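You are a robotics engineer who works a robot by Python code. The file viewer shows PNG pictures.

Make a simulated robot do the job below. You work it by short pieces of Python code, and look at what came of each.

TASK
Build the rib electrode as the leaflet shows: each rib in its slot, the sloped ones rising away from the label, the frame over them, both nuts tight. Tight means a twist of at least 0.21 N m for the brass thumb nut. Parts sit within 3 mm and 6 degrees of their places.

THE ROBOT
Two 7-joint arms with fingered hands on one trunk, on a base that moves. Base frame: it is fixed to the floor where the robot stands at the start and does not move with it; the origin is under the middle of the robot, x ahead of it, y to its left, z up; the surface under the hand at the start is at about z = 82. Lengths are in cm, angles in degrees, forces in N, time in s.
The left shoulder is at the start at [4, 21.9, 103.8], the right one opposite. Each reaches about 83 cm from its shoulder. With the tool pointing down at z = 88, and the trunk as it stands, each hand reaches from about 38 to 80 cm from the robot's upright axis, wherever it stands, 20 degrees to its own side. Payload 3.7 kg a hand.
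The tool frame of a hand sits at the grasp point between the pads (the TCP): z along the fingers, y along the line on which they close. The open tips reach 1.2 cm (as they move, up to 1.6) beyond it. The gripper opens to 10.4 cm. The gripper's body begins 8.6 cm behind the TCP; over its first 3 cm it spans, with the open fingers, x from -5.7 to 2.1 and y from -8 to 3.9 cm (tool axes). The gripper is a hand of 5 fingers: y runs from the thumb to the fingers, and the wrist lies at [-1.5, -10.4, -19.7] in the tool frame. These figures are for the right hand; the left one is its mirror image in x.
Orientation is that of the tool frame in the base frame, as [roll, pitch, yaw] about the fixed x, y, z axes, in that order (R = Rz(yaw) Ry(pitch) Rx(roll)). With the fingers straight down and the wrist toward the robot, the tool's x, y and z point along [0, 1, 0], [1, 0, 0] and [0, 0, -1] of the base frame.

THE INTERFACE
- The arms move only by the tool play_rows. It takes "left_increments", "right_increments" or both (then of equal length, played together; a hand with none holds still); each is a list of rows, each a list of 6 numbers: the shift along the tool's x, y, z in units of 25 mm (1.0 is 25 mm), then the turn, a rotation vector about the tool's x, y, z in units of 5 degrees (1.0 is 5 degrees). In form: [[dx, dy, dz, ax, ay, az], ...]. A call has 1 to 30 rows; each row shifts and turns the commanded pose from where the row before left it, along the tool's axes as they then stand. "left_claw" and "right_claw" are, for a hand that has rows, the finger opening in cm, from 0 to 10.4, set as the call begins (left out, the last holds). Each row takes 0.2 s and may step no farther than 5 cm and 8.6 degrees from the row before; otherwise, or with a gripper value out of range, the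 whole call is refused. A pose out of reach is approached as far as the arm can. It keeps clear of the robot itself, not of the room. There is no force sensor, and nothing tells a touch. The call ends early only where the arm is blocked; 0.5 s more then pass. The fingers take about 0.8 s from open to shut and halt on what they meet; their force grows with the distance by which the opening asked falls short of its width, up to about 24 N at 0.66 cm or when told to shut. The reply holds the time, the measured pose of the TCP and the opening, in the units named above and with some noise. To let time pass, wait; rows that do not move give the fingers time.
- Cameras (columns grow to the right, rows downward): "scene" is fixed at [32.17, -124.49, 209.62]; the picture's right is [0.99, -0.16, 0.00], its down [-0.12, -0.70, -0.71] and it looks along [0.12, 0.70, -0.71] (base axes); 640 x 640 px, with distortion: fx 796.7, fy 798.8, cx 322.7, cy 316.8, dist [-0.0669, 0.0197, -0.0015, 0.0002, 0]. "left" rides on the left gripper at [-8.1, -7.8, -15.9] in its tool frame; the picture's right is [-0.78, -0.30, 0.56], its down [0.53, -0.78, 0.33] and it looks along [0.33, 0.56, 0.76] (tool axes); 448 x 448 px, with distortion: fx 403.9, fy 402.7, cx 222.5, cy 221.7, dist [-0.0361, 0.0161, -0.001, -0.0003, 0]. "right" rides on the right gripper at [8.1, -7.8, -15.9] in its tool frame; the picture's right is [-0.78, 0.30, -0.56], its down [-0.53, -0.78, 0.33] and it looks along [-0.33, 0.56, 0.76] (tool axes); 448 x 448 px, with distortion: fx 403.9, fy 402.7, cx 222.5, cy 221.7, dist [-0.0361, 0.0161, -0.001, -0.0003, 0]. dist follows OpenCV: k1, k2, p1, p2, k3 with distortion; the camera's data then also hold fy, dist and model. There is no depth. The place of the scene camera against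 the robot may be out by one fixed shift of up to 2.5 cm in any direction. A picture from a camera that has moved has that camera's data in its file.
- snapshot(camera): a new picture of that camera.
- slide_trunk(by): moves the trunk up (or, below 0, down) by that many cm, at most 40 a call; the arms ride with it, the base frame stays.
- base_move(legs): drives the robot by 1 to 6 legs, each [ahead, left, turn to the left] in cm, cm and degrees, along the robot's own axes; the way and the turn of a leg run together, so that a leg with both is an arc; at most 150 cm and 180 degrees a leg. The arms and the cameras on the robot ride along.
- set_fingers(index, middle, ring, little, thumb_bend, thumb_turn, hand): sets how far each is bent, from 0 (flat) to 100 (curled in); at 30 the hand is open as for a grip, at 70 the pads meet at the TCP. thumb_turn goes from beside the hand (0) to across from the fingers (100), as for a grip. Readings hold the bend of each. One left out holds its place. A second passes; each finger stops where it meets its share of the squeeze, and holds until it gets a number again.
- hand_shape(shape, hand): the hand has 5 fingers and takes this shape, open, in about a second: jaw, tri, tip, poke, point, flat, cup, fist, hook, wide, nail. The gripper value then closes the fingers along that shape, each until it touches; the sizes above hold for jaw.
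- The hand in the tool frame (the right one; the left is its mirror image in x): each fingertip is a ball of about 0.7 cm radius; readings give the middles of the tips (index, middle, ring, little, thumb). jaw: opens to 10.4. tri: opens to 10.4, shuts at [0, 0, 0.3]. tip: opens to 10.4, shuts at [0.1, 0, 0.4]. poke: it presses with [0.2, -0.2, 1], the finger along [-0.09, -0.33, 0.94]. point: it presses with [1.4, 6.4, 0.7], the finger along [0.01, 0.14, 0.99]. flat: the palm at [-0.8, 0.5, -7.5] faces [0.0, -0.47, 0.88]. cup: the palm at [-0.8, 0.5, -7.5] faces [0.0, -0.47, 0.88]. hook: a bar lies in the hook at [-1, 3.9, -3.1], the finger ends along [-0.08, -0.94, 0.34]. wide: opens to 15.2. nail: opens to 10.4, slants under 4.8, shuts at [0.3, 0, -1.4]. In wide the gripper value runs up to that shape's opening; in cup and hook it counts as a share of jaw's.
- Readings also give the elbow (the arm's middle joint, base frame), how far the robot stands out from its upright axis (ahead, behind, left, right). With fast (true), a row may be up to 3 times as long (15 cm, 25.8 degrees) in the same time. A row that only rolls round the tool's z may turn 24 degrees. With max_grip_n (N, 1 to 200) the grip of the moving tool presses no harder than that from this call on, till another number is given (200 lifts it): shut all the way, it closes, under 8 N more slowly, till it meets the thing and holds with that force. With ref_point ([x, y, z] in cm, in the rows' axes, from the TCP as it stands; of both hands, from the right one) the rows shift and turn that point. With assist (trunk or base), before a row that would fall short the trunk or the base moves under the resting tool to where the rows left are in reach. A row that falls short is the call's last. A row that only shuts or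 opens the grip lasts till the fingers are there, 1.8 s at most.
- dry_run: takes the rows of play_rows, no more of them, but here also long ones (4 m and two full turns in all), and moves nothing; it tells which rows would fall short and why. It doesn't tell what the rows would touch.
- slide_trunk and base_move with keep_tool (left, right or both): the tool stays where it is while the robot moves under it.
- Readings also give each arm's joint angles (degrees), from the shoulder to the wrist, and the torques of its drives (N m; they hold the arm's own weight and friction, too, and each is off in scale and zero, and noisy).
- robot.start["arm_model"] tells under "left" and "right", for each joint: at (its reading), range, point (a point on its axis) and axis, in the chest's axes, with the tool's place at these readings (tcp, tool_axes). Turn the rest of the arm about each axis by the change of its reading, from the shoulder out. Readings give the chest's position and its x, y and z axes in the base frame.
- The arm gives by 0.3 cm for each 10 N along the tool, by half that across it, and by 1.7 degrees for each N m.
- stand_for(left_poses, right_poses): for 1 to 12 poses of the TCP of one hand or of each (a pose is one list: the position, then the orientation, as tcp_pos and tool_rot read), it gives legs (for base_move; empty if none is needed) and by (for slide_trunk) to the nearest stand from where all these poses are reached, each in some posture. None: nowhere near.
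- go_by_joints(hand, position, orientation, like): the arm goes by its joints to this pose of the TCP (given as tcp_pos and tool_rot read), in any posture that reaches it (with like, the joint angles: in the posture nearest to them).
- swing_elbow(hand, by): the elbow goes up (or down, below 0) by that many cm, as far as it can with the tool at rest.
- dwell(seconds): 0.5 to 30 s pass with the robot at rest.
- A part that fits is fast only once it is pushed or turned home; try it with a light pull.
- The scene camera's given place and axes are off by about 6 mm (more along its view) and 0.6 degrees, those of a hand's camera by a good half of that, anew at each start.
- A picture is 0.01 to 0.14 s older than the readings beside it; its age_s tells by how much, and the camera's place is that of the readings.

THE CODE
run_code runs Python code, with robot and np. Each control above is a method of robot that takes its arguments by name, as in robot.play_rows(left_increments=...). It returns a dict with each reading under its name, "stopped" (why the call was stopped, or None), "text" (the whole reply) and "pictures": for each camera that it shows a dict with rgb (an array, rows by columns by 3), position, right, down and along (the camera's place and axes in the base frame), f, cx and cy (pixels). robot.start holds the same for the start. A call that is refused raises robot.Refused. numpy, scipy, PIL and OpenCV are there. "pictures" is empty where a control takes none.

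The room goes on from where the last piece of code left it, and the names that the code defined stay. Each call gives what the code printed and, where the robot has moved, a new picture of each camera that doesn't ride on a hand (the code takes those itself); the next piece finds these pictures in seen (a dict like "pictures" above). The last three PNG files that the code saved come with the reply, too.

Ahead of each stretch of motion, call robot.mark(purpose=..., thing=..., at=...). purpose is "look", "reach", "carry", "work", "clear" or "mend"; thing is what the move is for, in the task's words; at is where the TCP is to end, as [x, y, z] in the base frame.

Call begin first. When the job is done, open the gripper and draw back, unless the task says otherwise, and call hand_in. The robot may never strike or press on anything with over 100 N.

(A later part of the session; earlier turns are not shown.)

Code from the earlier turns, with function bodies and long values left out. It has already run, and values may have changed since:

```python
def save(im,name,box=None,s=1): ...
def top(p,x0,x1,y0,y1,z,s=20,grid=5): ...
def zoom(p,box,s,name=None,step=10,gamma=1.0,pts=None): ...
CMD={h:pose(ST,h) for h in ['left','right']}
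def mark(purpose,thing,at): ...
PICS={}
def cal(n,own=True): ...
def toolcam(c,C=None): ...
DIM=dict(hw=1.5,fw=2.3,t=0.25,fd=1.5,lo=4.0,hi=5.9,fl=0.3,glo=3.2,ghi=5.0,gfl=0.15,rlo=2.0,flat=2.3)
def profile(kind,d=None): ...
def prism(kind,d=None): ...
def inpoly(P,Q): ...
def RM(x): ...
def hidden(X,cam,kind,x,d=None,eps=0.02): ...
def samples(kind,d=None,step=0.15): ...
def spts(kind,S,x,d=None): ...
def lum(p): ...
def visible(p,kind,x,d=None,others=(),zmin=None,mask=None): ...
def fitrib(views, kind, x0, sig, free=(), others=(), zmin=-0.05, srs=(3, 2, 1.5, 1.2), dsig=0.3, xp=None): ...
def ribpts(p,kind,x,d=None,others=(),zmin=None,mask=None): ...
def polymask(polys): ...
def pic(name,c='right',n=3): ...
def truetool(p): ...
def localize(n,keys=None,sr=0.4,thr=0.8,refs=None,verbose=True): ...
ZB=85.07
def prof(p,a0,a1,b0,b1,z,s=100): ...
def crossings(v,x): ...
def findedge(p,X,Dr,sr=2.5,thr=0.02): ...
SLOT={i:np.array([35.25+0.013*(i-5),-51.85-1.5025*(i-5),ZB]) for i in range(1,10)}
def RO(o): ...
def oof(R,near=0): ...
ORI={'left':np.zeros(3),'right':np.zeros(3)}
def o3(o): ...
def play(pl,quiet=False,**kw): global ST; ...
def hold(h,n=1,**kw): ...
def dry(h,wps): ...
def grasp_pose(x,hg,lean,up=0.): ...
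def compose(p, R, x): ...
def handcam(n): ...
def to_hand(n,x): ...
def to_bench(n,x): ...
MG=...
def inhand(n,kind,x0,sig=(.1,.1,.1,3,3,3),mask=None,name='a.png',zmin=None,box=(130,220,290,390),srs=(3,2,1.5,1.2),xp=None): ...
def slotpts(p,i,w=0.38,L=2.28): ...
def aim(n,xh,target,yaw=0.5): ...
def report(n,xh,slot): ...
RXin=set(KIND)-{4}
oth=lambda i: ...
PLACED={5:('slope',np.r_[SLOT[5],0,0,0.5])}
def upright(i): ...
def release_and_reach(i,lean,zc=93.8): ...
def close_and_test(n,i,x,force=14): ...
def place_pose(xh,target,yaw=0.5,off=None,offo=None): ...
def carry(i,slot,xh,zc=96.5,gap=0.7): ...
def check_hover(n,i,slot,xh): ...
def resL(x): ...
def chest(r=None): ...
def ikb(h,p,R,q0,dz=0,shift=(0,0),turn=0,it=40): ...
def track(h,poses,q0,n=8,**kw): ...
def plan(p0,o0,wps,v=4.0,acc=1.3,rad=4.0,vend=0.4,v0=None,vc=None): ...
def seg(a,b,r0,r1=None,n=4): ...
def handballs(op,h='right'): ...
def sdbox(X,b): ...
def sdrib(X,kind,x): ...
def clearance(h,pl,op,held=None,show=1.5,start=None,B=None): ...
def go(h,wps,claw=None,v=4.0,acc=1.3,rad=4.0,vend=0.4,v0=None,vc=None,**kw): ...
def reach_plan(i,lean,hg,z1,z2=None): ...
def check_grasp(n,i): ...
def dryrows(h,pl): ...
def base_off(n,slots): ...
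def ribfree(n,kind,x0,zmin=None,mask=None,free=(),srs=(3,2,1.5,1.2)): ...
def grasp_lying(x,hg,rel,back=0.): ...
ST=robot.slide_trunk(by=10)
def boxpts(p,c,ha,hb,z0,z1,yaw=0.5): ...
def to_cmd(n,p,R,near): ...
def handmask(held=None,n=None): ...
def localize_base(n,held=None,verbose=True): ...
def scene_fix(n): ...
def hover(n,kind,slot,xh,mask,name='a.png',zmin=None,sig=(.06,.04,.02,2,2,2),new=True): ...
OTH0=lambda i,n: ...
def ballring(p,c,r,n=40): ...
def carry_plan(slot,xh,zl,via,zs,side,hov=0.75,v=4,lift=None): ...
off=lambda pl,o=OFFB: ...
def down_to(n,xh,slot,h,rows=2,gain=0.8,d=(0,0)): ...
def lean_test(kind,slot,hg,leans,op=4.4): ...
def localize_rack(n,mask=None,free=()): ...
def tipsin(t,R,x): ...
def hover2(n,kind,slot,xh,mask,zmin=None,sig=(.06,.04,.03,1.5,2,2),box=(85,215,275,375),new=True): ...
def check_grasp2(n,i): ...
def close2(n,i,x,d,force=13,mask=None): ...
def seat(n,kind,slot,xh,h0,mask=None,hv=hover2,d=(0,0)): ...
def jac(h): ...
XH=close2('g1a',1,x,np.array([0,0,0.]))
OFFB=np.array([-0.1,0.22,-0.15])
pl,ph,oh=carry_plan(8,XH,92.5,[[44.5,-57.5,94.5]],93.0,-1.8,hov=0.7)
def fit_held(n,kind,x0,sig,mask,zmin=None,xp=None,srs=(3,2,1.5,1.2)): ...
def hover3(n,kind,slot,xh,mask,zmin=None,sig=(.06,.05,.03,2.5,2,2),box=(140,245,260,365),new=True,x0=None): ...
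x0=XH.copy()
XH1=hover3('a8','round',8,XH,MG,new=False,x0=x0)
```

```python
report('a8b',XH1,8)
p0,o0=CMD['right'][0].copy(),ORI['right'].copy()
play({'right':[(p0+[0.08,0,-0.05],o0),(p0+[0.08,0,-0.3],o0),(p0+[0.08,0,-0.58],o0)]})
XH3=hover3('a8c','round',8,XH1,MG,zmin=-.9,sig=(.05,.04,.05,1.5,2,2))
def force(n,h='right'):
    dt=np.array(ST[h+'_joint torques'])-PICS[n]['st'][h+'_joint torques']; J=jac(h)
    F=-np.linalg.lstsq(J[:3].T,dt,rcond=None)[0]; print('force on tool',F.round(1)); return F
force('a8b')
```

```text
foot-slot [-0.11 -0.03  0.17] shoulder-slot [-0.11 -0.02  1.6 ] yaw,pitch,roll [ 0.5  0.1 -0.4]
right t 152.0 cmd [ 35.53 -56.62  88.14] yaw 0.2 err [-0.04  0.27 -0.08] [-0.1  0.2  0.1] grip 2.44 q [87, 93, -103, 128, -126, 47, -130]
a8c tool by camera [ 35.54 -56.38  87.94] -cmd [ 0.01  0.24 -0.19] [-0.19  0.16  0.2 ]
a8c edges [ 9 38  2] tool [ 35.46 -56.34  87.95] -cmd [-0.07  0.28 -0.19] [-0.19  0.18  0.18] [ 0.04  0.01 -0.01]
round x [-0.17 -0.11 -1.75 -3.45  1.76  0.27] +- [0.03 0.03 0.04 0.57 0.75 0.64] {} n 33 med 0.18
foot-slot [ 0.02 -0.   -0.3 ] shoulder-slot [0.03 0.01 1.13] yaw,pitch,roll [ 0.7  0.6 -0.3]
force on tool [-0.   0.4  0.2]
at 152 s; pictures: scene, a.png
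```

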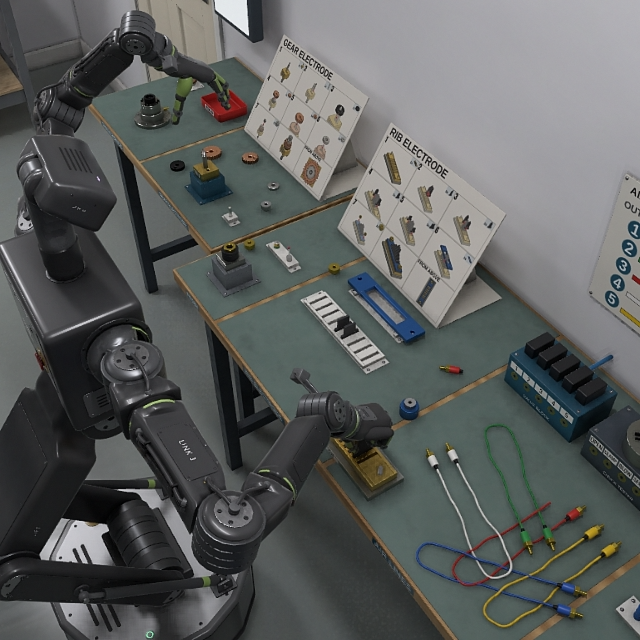

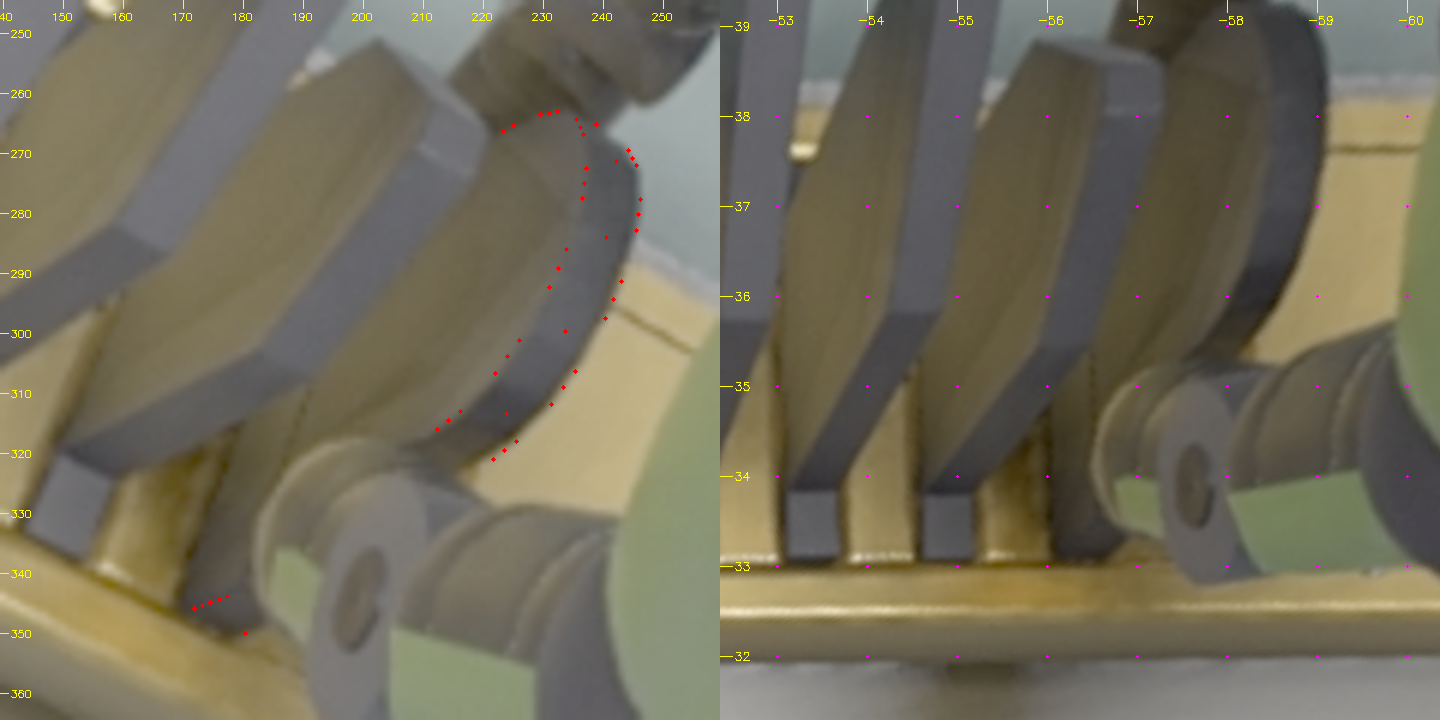

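```python
p0,o0=CMD['right'][0].copy(),ORI['right'].copy()
play({'right':[(p0+[0,0,-0.55],o0),(p0+[0,0,-1.06],o0)]})
XH4=hover3('a8d','round',8,XH3,MG,zmin=-.05,sig=(.05,.04,.06,1.5,2,2)); force('a8b')
PLACED[8]=('round',np.r_[SLOT[8][:2],85.12,0,0,0.5])
OFF=np.array([-0.1,0.33,-0.28])
p0,o0=CMD['right'][0].copy(),ORI['right'].copy()
pg,og=grasp_pose(upright(6),1.35,-3); print(pg,og)
wps=[(p0+[0,-0.3,6.0],o0),([44,-51,95.5],og),([pg[0],pg[1],91.0],og),(pg,og)]
pl=plan(p0,o0,wps,v=4,acc=1.0,rad=[2.5,8,2.5],vend=.3,vc=[2.2,4,2.2])
clearance('right',off(pl,OFF),4.4,show=2.0,start=(p0+OFFB,o0))
```

```text
right t 152.7 cmd [ 35.53 -56.62  87.08] yaw 0.2 err [-0.02  0.31 -0.06] [-0.1  0.3  0. ] grip 2.44 q [86, 93, -104, 127, -128, 45, -129]
a8d tool by camera [ 35.51 -56.39  86.96] -cmd [-0.02  0.23 -0.12] [-0.12  0.21  0.19]
a8d edges [ 9 29  2] tool [ 35.45 -56.4   86.92] -cmd [-0.08  0.21 -0.15] [-0.12  0.23  0.19] [ 0.04  0.03 -0.01]
round x [-0.18 -0.11 -1.76 -2.63  1.45 -0.6 ] +- [0.04 0.04 0.05 0.66 1.17 0.95] {} n 22 med 0.18
foot-slot [ 0.01 -0.04 -1.34] shoulder-slot [ 0.02 -0.06  0.09] yaw,pitch,roll [-0.1  0.4  0.6]
force on tool [ 2.3  1.8 -1.5]
[ 51.61938394 -27.77595058  85.68274508] [ 0.40070828 -3.37081914  0.24881912]
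17 rows; hand/brass 0.77 (row -1.2, part [0.0, -3.0, 0.3]); hand/rack 1.00 (row 17.8, part [0.0, 3.0, 0.4]); hand/rack5 1.98 (row 17.8, part [0.0, -3.0, 0.3]); hand/rack6 0.64 (row 17.8, part [0.0, -3.0, 0.3]); hand/slot5 1.83 (row 5.4, part [0.0, -3.0, 0.3]); hand/slot6 1.30 (row 4.9, part [0.0, -3.0, 0.3]); hand/slot7 1.04 (row 1.8, part [0.0, -3.0, 0.3]); hand/slot8 0.63 (row 0.9, part [0.0, -3.0, 0.3])
at 153 s; pictures: scene, a.png
```

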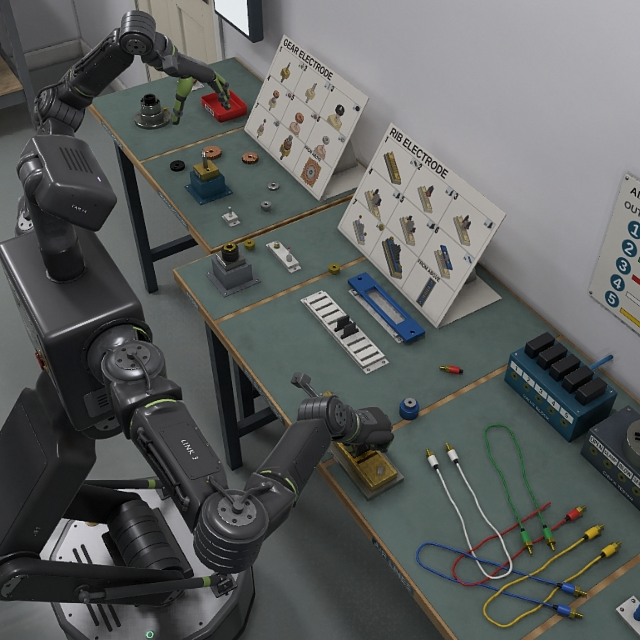

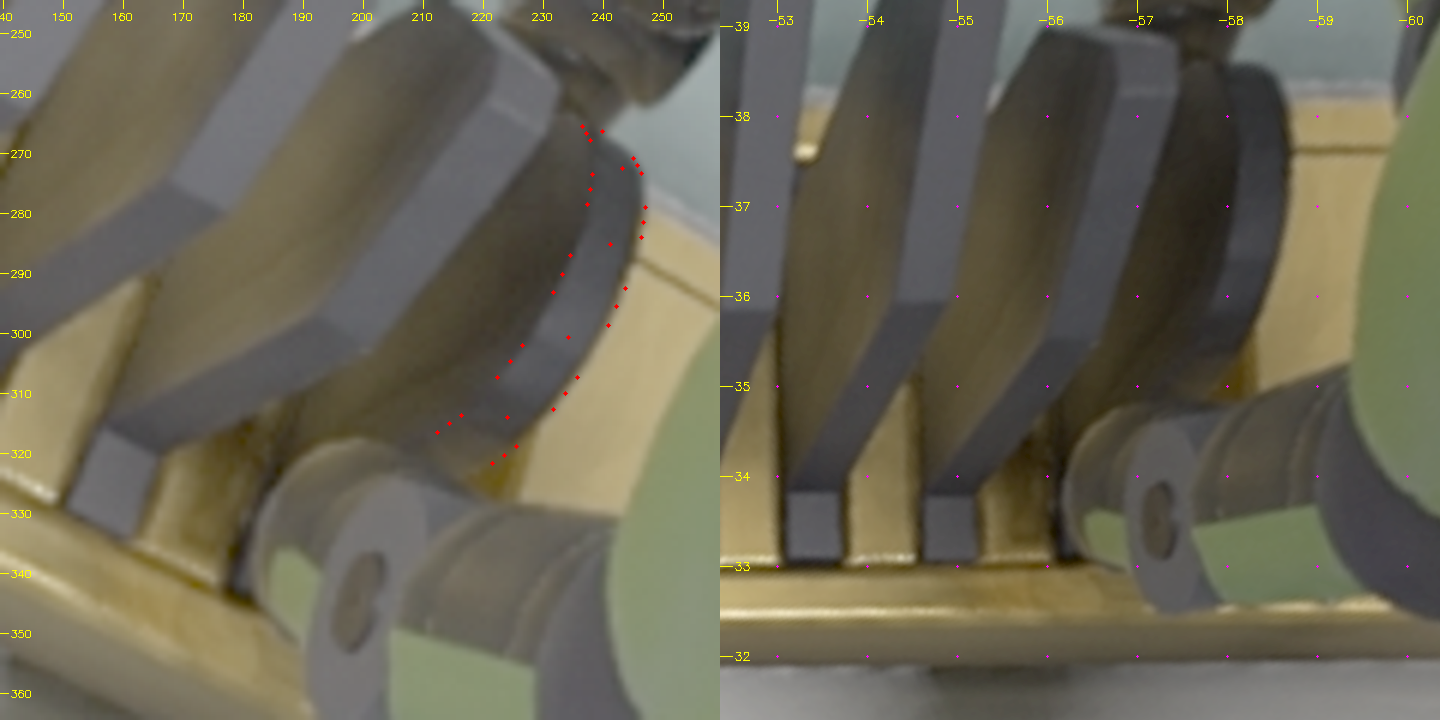

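```python
wps=[(p0+[0,-0.3,7.6],o0),([44,-51,96],og),([pg[0],pg[1],91.0],og),(pg,og)]
pl=plan(p0,o0,wps,v=4,acc=1.0,rad=[2.5,8,2.5],vend=.3,vc=[2.2,4,2.2])
clearance('right',off(pl,OFF),4.4,show=2.2,start=(p0+OFFB,o0))
mark('clear','round rib',p0+[0,-.3,7.6])
hold('right',right_claw=4.4)
pic('a8e')
mark('reach','flat rib',pg)
play({'right':pl})
x,q=check_grasp2('g6',6)
save(PICS['g6']['rgb'],'b.png',s=2)
zoom(PICS['a8e'],(85,215,275,375),5,'c.png',gamma=.45);
```

```text
17 rows; hand/brass 0.77 (row -1.2, part [0.0, -3.0, 0.3]); hand/rack 1.00 (row 17.8, part [0.0, 3.0, 0.4]); hand/rack5 1.98 (row 17.8, part [0.0, -3.0, 0.3]); hand/rack6 0.64 (row 17.8, part [0.0, -3.0, 0.3]); hand/slot7 1.05 (row 1.6, part [0.0, -3.0, 0.3]); hand/slot8 0.63 (row 1.1, part [0.0, -3.0, 0.3])
right t 154.0 cmd [ 35.53 -56.62  87.08] yaw 0.2 err [-0.02  0.24 -0.22] [-0.1  0.2  0.1] grip 4.46 q [86, 93, -104, 127, -128, 45, -129]
a8e tool by camera [ 35.57 -56.43  86.93] -cmd [ 0.04  0.19 -0.15] [-0.16  0.16  0.18]
right t 158.4 cmd [ 51.62 -27.78  85.68] yaw 0.4 err [ 0.04  0.31 -0.07] [-0.1  0.1 -0.2] grip 4.46 q [86, 29, -102, 96, -132, 64, -98]
g6 tool by camera [ 51.63 -27.63  85.5 ] -cmd [ 0.01  0.15 -0.18] [-0.03  0.07 -0.07]
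g6 n 9 med 0.44 tool [ 51.58 -27.45  85.45] -cmd [-0.04  0.32 -0.24] [ 0.02  0.13 -0.01]
g6 rack [5, 6] med 0.18 -cmd [-0.01  0.3  -0.28] {}
flat x [ 51.35 -27.43  83.68   0.7    0.78   0.5 ] +- [0.02 0.02 0.03 0.44 0.36 0.31] {} n 71 med 0.18
tips [[3.09, 0.01, 1.37], [-2.8, 0.02, 1.41]]
at 158 s; pictures: scene, a.png, b.png, c.png
```

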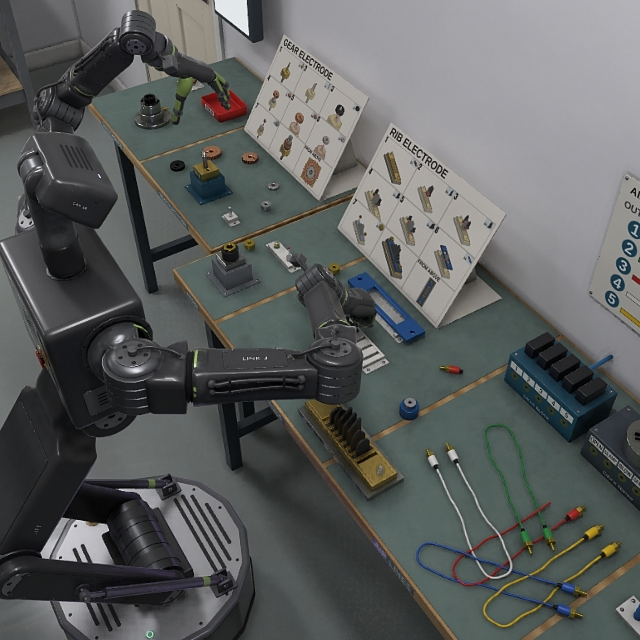

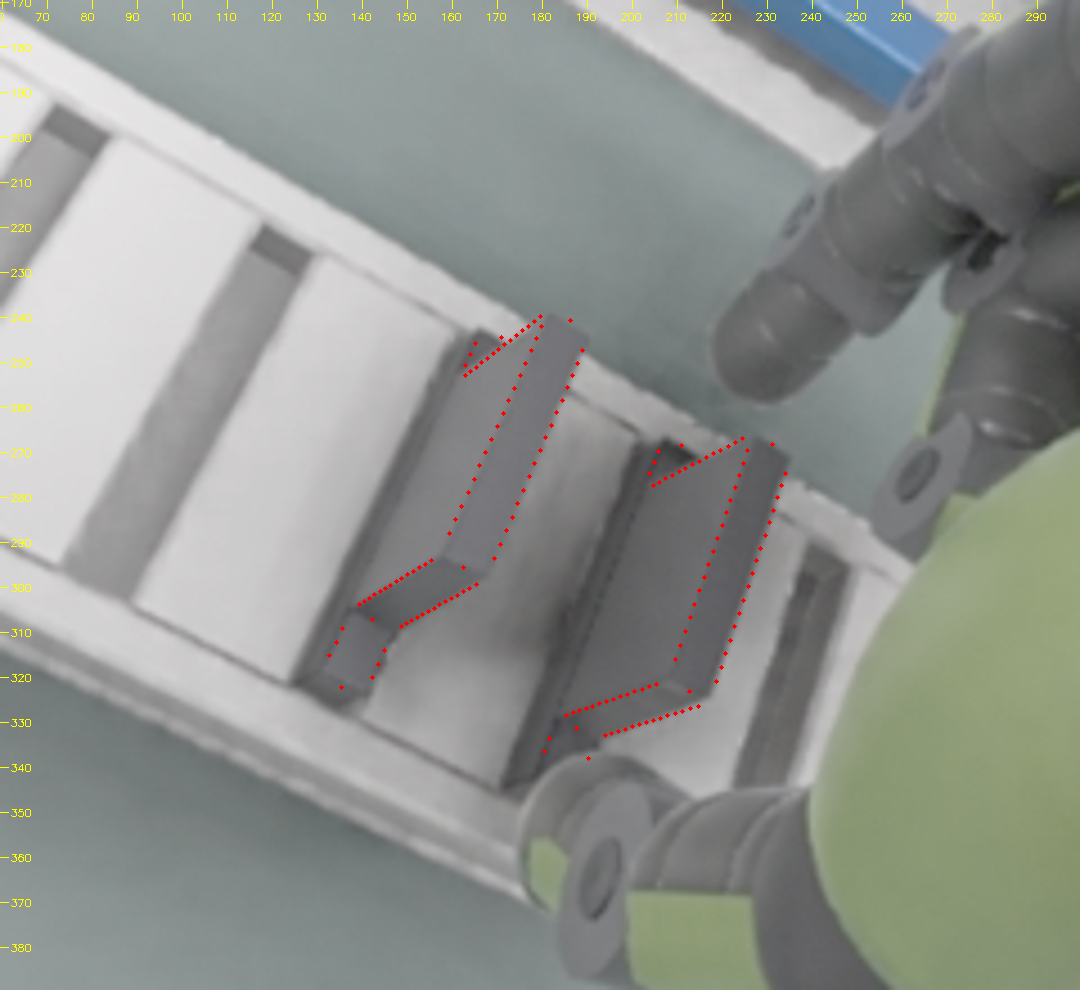

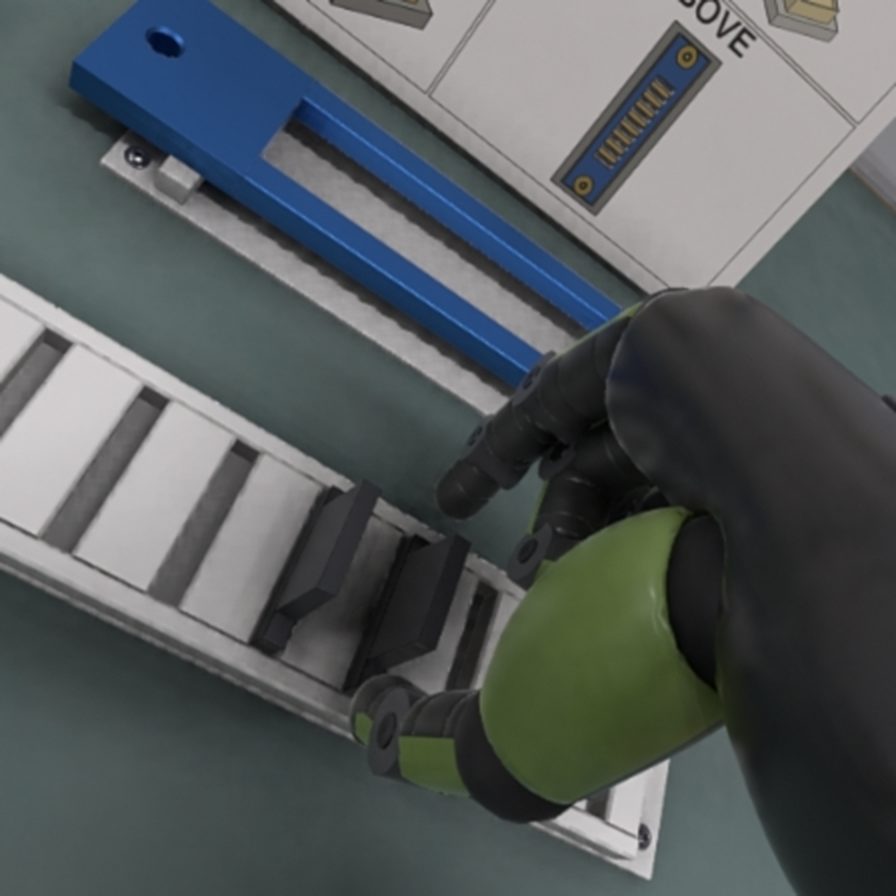

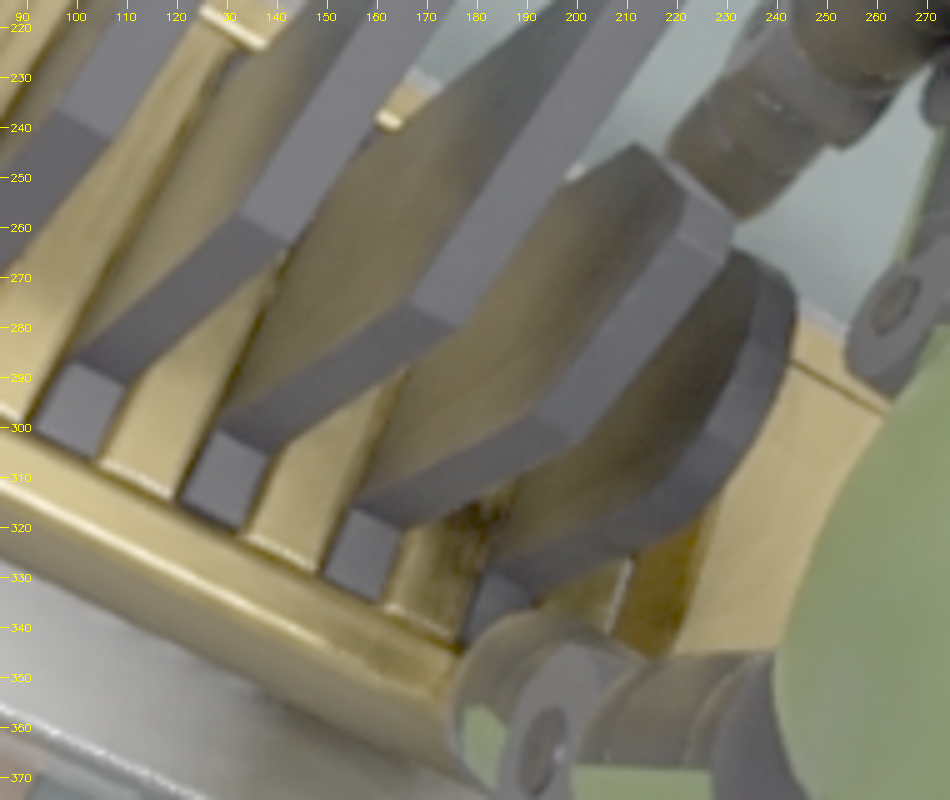

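```python
XH=close2('g6a',6,x,np.array([0,0,0.]))
RXin.discard(6)
OFFB=np.array([-0.07,0.24,-0.22]); OFFOB=np.array([0.,0.2,0.1])
pl,ph,oh=carry_plan(9,XH,91.5,[[44.5,-57.5,94.0]],93.0,-1.0,hov=0.7)
print(ph,oh)
clearance('right',off(pl,OFFB),2.5,held=('flat',XH),show=2.6,start=(CMD['right'][0]+OFF,ORI['right']))
r=dryrows('right',pl)
```

```text
right t 160.1 cmd [ 51.62 -27.78  85.68] yaw 0.4 err [ 0.03  0.31 -0.09] [-0.1  0.1 -0.2] grip 2.5 q [86, 29, -102, 96, -132, 64, -98]
g6a tool by camera [ 51.62 -27.64  85.48] -cmd [ 0.    0.14 -0.2 ] [-0.04  0.09 -0.07]
g6a n 9 med 0.41 tool [ 51.59 -27.46  85.42] -cmd [-0.03  0.32 -0.26] [ 0.01  0.15 -0.02]
g6a rack [5, 6] med 0.16 -cmd [-0.04  0.26 -0.29] {}
[-0.21 -0.01 -1.71 -2.65  0.43  0.16]
flat x [-0.17  0.01 -1.72 -2.39  0.38  0.73] +- [0.03 0.02 0.03 0.48 1.72 0.91] {} n 42 med 0.09
tips [[1.87, -0.06, 1.34], [-2.09, -0.01, 1.41]]
[ 35.53386951 -58.1810653   89.14195304] [-0.23811424 -2.59219223 -0.46116787]
19 rows; hand/table 2.36 (row -1.2, part [0.0, 2.0, 0.4]); hand/rack 0.99 (row -1.2, part [0.0, 2.0, 0.4]); hand/rack5 1.64 (row -1.2, part [0.0, -2.0, 0.3]); hand/slot7 2.01 (row 19.8, part [0.0, -2.0, 0.3]); hand/slot8 0.73 (row 19.8, part [0.0, -2.0, 0.3]); rib/table 0.30 (row -1.2, part [-0.1, 2.0, 3.2]); rib/plate 2.42 (row 19.8, part [-0.2, -2.4, 3.1]); rib/brass 0.70 (row 19.8, part [-0.2, -2.4, 3.1]); rib/rack -1.06 (row -1.2, part [-0.3, 1.2, 3.2]); rib/rack5 1.91 (row -1.2, part [0.2, 1.8, 3.2]); rib/slot7 2.39 (row 19.8, part [0.4, 0.4, -0.7]); rib/slot8 0.99 (row 19.8, part [0.2, 1.2, 3.2])
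every row is in reach
at 160 s; pictures: scene, a.png
```

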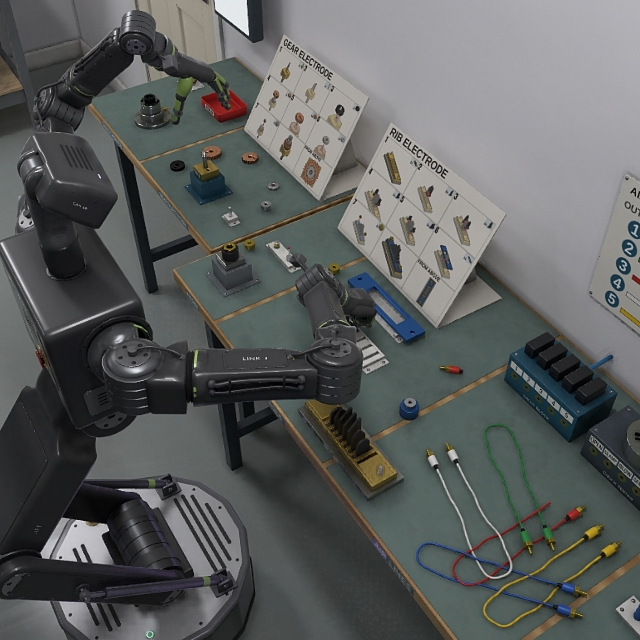

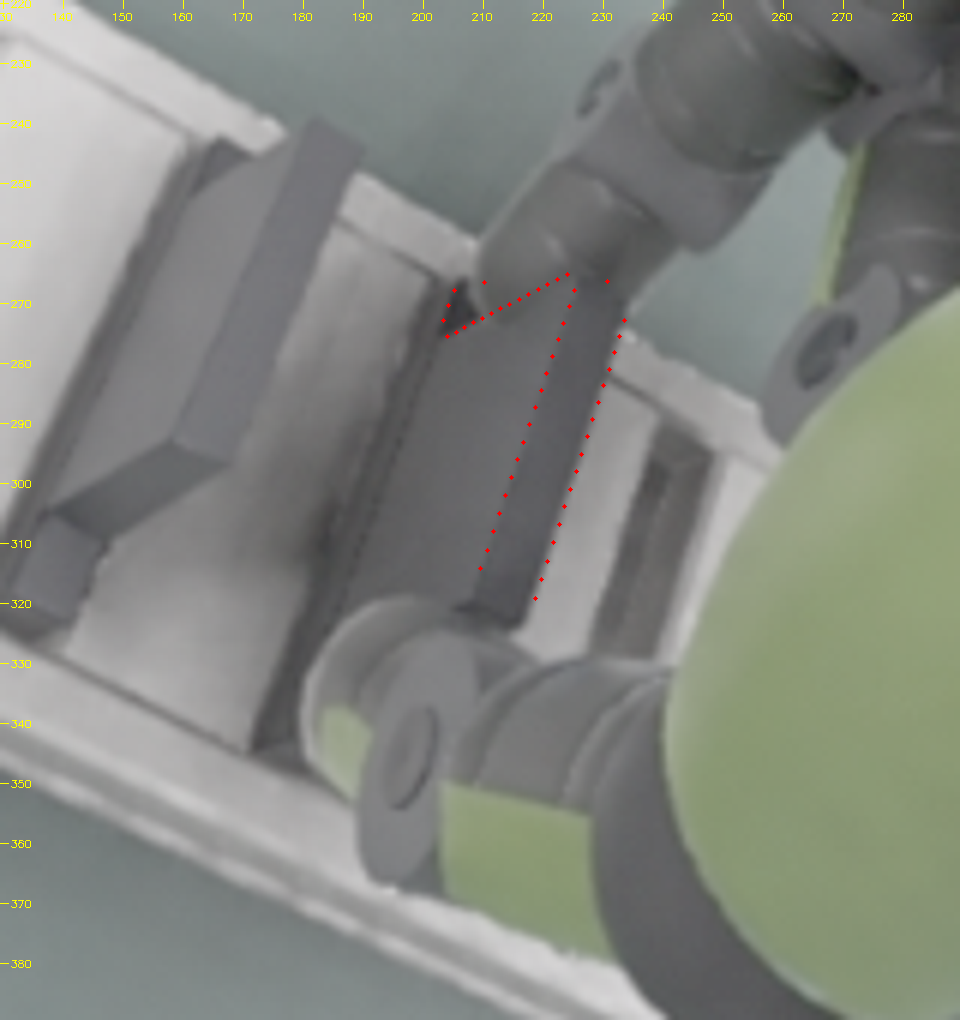

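```python
mark('carry','flat rib',ph-[0,0,2.05])
play({'right':pl})
x0=XH.copy(); x0[3]-=1.2; x0[1]-=.1
XH1=hover3('a9','flat',9,XH,MG,x0=x0)
```

```text
right t 165.1 cmd [ 35.53 -58.18  89.14] yaw -0.2 err [ 0.26  0.32 -0.15] [0.2 0.2 0. ] grip 2.47 q [89, 94, -102, 126, -120, 48, -136]
a9 tool by camera [ 35.67 -57.98  88.86] -cmd [ 0.13  0.21 -0.28] [0.26 0.24 0.12]
a9 edges [ 3 35  0] tool [ 35.65 -57.95  88.84] -cmd [ 0.11  0.23 -0.3 ] [0.27 0.24 0.1 ] [-0.01  0.    0.  ]
flat x [-0.15 -0.03 -1.71 -3.17  1.32  0.53] +- [0.02 0.01 0.03 0.22 0.97 0.36] {} n 60 med 0.14
foot-slot [ 0.18 -0.04  0.63] shoulder-slot [ 0.2  -0.04  2.06] yaw,pitch,roll [ 0.4  1.1 -0.3]
at 165 s; pictures: scene, a.png
```

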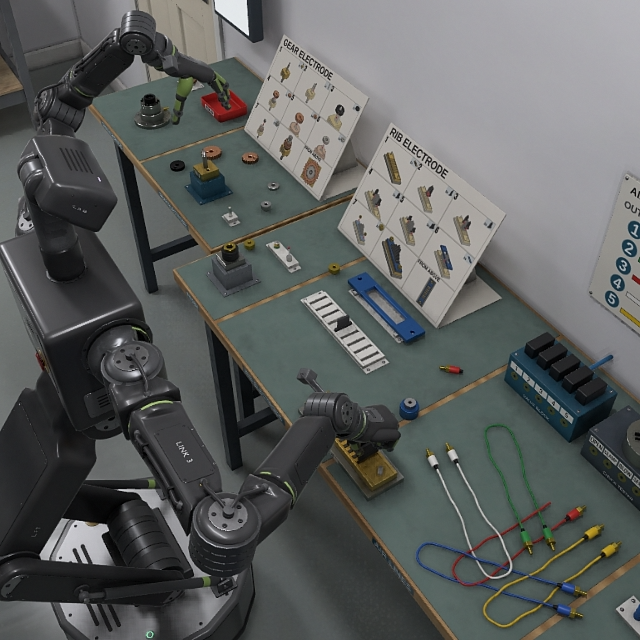

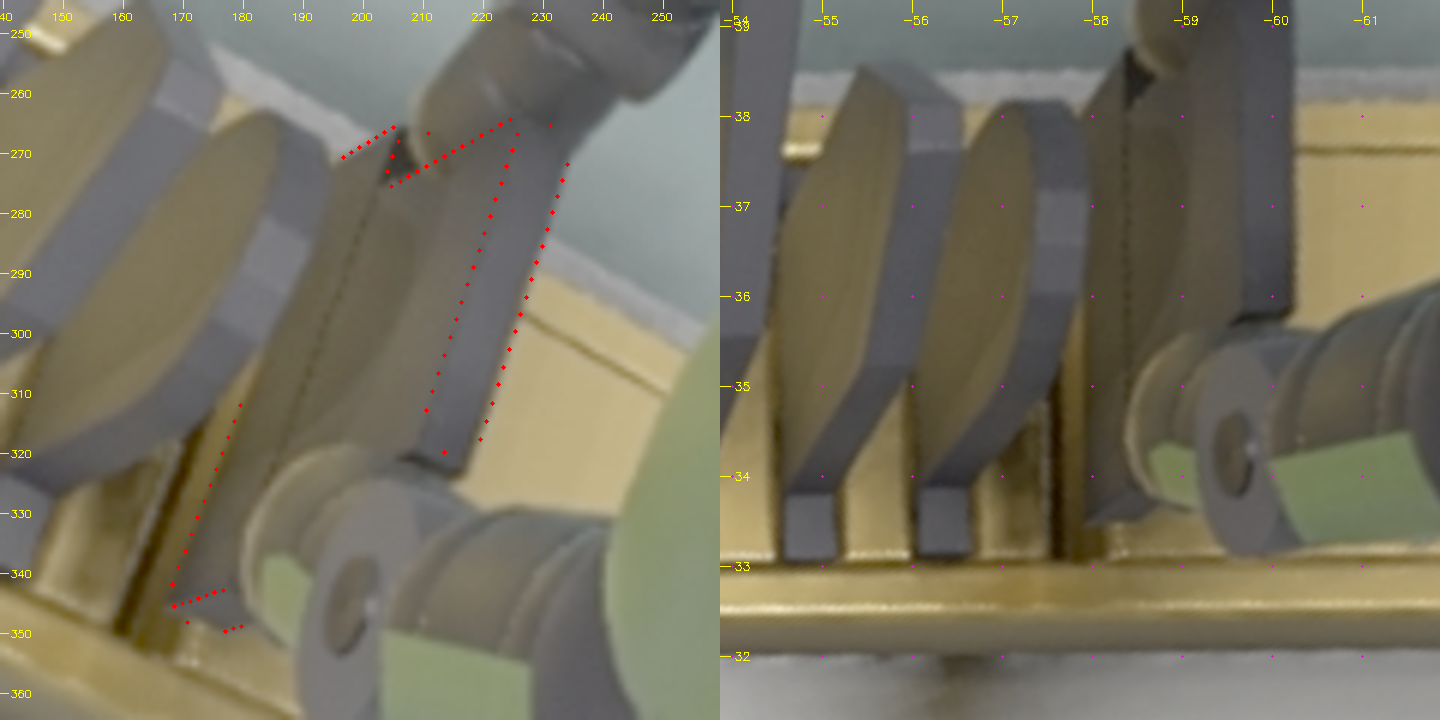

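```python
play({'right':down_to('a9',XH1,9,0.2,gain=.5)})
XH2=hover3('a9b','flat',9,XH1,MG,sig=(.04,.02,.03,.7,1,1)); report('a9b',XH1,9);
```

```text
move [-0.12  0.01 -0.42] [ 0.08 -0.32 -1.09]
right t 166.1 cmd [ 35.42 -58.17  88.72] yaw -0.2 err [ 0.06  0.27 -0.16] [-0. -0. -0.] grip 2.27 q [88, 95, -102, 127, -123, 46, -134]
a9b tool by camera [ 35.5  -57.99  88.58] -cmd [ 0.08  0.18 -0.14] [-0.02  0.03  0.07]
a9b edges [ 1 34  0] tool [ 35.46 -58.02  88.55] -cmd [ 0.04  0.15 -0.17] [-0.02  0.04  0.04] [0.01 0.02 0.  ]
flat x [-0.15  0.01 -1.75 -2.82  1.12 -2.01] +- [0.02 0.01 0.03 0.24 0.78 0.32] {} n 57 med 0.23
foot-slot [ 0.06 -0.06  0.29] shoulder-slot [ 0.06 -0.07  1.72] yaw,pitch,roll [-2.1 -0.3  0.1]
foot-slot [ 0.06 -0.12  0.33] shoulder-slot [ 0.05 -0.11  1.76] yaw,pitch,roll [ 0.4 -0.2 -0.3]
at 166 s; pictures: scene, a.png
```

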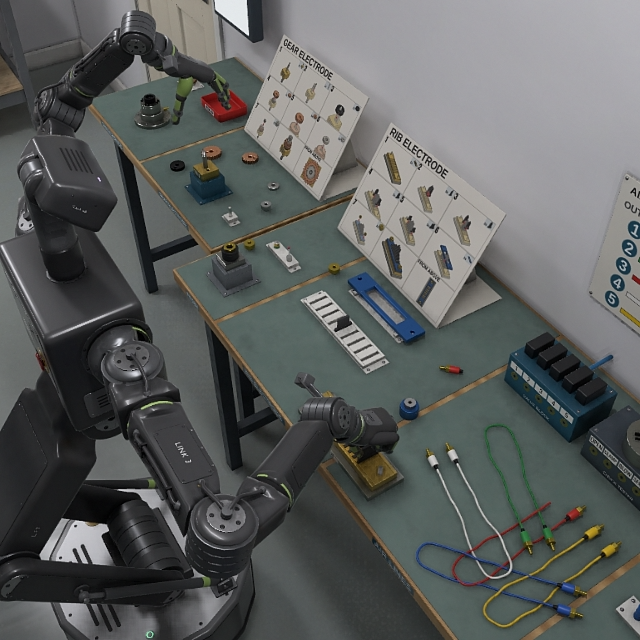

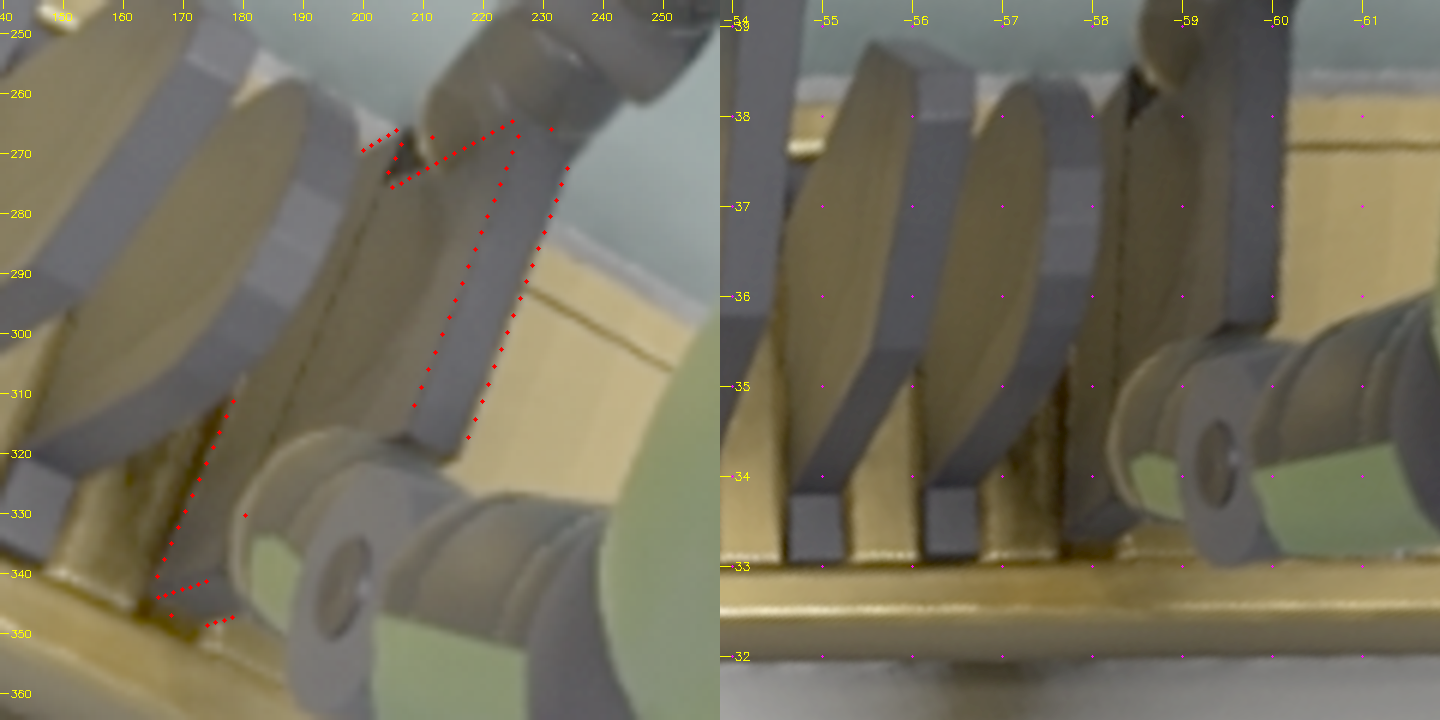

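```python
p,o=aim('a9b',XH2,SLOT[9]+[0,-0.07,DIM['fd']+.15]); p0,o0=CMD['right'][0].copy(),ORI['right'].copy(); print((p-p0).round(2),(o-o0).round(2))
d=(p-p0)*[.6,.8,1]; o1=o0+(o-o0)*[.9,1,1]
play({'right':[(p0+d*[1,1,.5],o1),(p0+d+[0,0,-.1],o1),(p0+d+[0,0,-.48],o1)]})
XH3=hover3('a9c','flat',9,XH2,MG,zmin=-.9,sig=(.05,.04,.05,1.5,2,2)); force('a9b')
```

```text
[-0.04  0.   -0.14] [2.6  0.09 0.35]
right t 167.1 cmd [ 35.39 -58.16  88.09] yaw 2.2 err [-0.14  0.3  -0.26] [-0.3 -0.1 -0. ] grip 2.32 q [87, 95, -103, 126, -122, 44, -137]
a9c tool by camera [ 35.33 -57.98  87.78] -cmd [-0.06  0.19 -0.31] [-0.37  0.03  0.02]
a9c edges [ 0 32  0] tool [ 35.37 -57.98  87.76] -cmd [-0.02  0.19 -0.33] [-0.37  0.02  0.01] [0.   0.03 0.  ]
flat x [-0.15  0.03 -1.78 -1.54  2.18 -2.14] +- [0.03 0.03 0.04 0.62 1.01 0.66] {} n 40 med 0.15
foot-slot [-0.08  0.01 -0.51] shoulder-slot [-0.05 -0.01  0.92] yaw,pitch,roll [0.1 1.1 0.9]
force on tool [-1.2 -0.3  0.9]
at 167 s; pictures: scene, a.png
```

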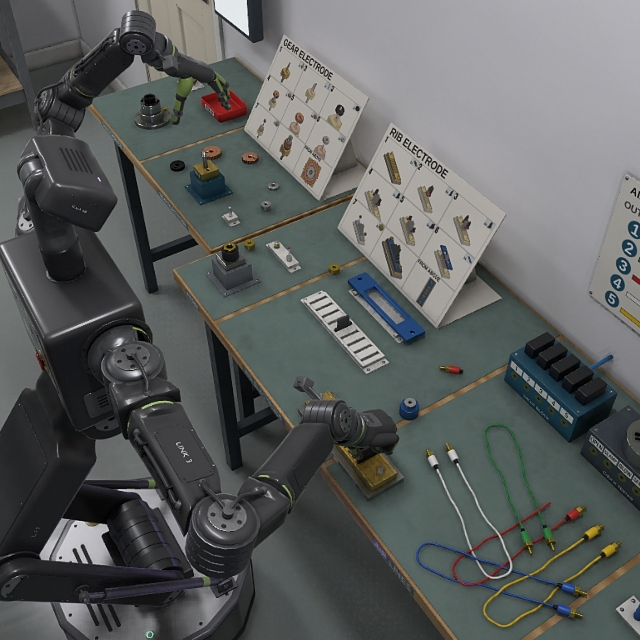

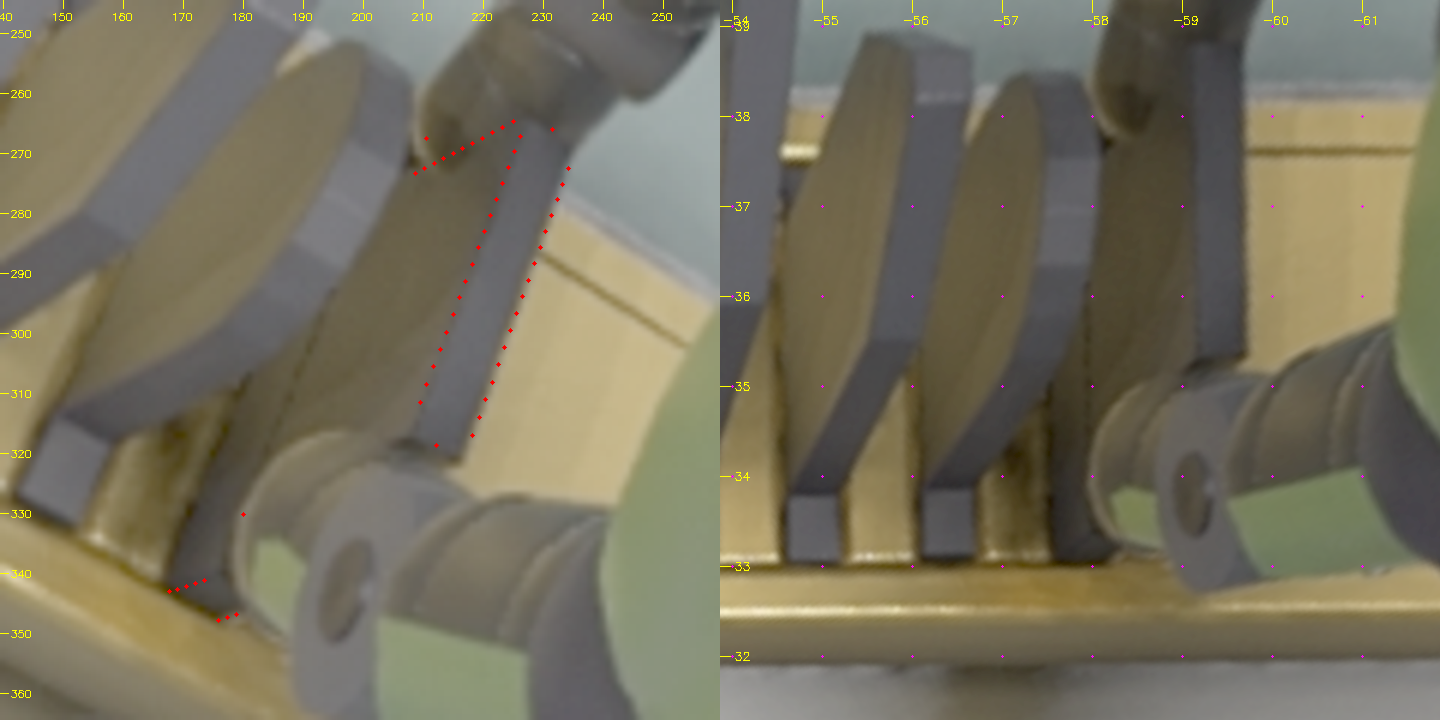

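```python
p0,o0=CMD['right'][0].copy(),ORI['right'].copy()
play({'right':[(p0+[0.02,0,-0.45],o0),(p0+[0.02,0,-0.86],o0)]})
XH4=hover3('a9d','flat',9,XH3,MG,zmin=-.05,sig=(.05,.04,.06,1.5,2,2)); force('a9b')
PLACED[9]=('flat',np.r_[SLOT[9][:2],85.12,0,0,0.5])
OFF=np.array([-0.04,0.37,-0.3])
p0,o0=CMD['right'][0].copy(),ORI['right'].copy()
pg,og=grasp_pose(upright(5),1.38,24); print(pg,og)
wps=[(p0+[0,-0.2,7.6],o0),([44,-51,96],(1,6,0)),([pg[0],pg[1]+.3,91.0],og),(pg,og)]
pl=plan(p0,o0,wps,v=4,acc=1.0,rad=[2.5,8,2.5],vend=.3,vc=[2.2,4,2.2])
clearance('right',off(pl,OFF),4.4,show=2.2,start=(p0+OFFB,o0))
```

```text
right t 167.8 cmd [ 35.41 -58.16  87.23] yaw 2.2 err [-0.06  0.28 -0.14] [-0.3 -0.1 -0. ] grip 2.39 q [86, 95, -104, 126, -124, 43, -136]
a9d tool by camera [ 35.4  -57.92  86.99] -cmd [-0.01  0.24 -0.24] [-0.29  0.01  0.03]
a9d edges [ 0 25  0] tool [ 35.35 -57.92  86.93] -cmd [-0.06  0.24 -0.31] [-0.29  0.03  0.02] [0.   0.03 0.  ]
flat x [-0.15  0.02 -1.77 -0.94  2.62 -1.63] +- [0.04 0.03 0.05 0.94 1.09 0.7 ] {} n 34 med 0.13
foot-slot [-0.11  0.07 -1.34] shoulder-slot [-0.07  0.03  0.09] yaw,pitch,roll [0.7 1.5 1.6]
force on tool [-0.2  1.1  1.1]
[ 51.54926131 -25.07502998  85.71291559] [ 0.39954392 24.07435297  0.2507622 ]
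19 rows; hand/brass 0.86 (row -1.2, part [0.0, -3.0, 0.3]); hand/rack 1.04 (row 19.8, part [0.0, 3.0, 0.4]); hand/rack5 0.64 (row 19.8, part [0.0, -3.0, 0.3]); hand/slot8 1.22 (row 1.1, part [0.0, -3.0, 0.3]); hand/slot9 0.71 (row 0.9, part [0.0, -3.0, 0.3])
at 168 s; pictures: scene, a.png
```

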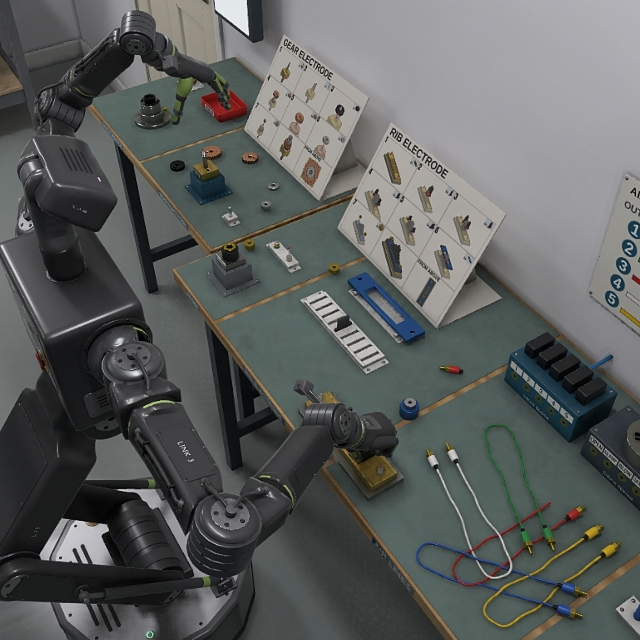

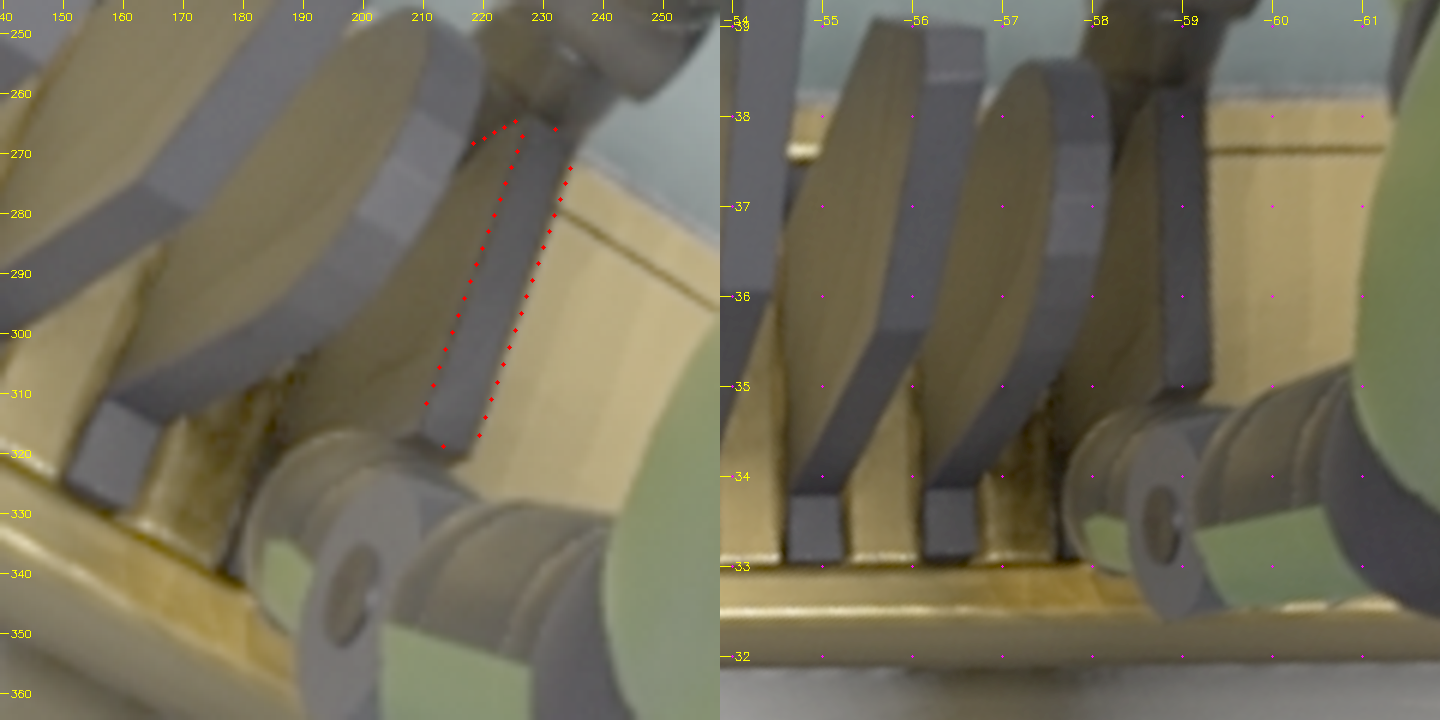

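```python
mark('clear','flat rib',p0+[0,-.2,7.6])
hold('right',right_claw=4.4)
pic('a9e')
mark('reach','flat rib',pg)
play({'right':pl})
x,q=check_grasp2('g5',5)
save(PICS['g5']['rgb'],'b.png',s=2)
save(PICS['a9e']['rgb'],'c.png',s=2.4)
```

```text
right t 169.1 cmd [ 35.41 -58.16  87.23] yaw 2.2 err [-0.09  0.13 -0.25] [-0.3 -0.1 -0.1] grip 4.31 q [86, 95, -104, 126, -124, 43, -136]
a9e tool by camera [ 35.44 -58.02  86.91] -cmd [ 0.02  0.14 -0.33] [-0.34 -0.11 -0.1 ]
right t 174.0 cmd [ 51.55 -25.08  85.71] yaw 0.4 err [ 0.1   0.29 -0.17] [-0.   0.1 -0.1] grip 4.31 q [88, 8, -107, 83, -132, 86, -106]
g5 tool by camera [ 51.59 -24.85  85.39] -cmd [ 0.04  0.23 -0.33] [-0.04  0.19  0.03]
g5 n 10 med 0.50 tool [ 51.64 -24.81  85.32] -cmd [ 0.09  0.27 -0.39] [-0.02  0.15  0.09]
g5 rack [5] med 0.33 -cmd [ 0.06  0.25 -0.33] {}
flat x [ 51.35 -24.87  83.69  -0.61   0.68   0.2 ] +- [0.01 0.02 0.02 0.4  0.31 0.4 ] {} n 79 med 0.30
tips [[3.24, -0.09, 1.34], [-2.69, -0.08, 1.4]]
at 174 s; pictures: scene, a.png, b.png, c.png
```

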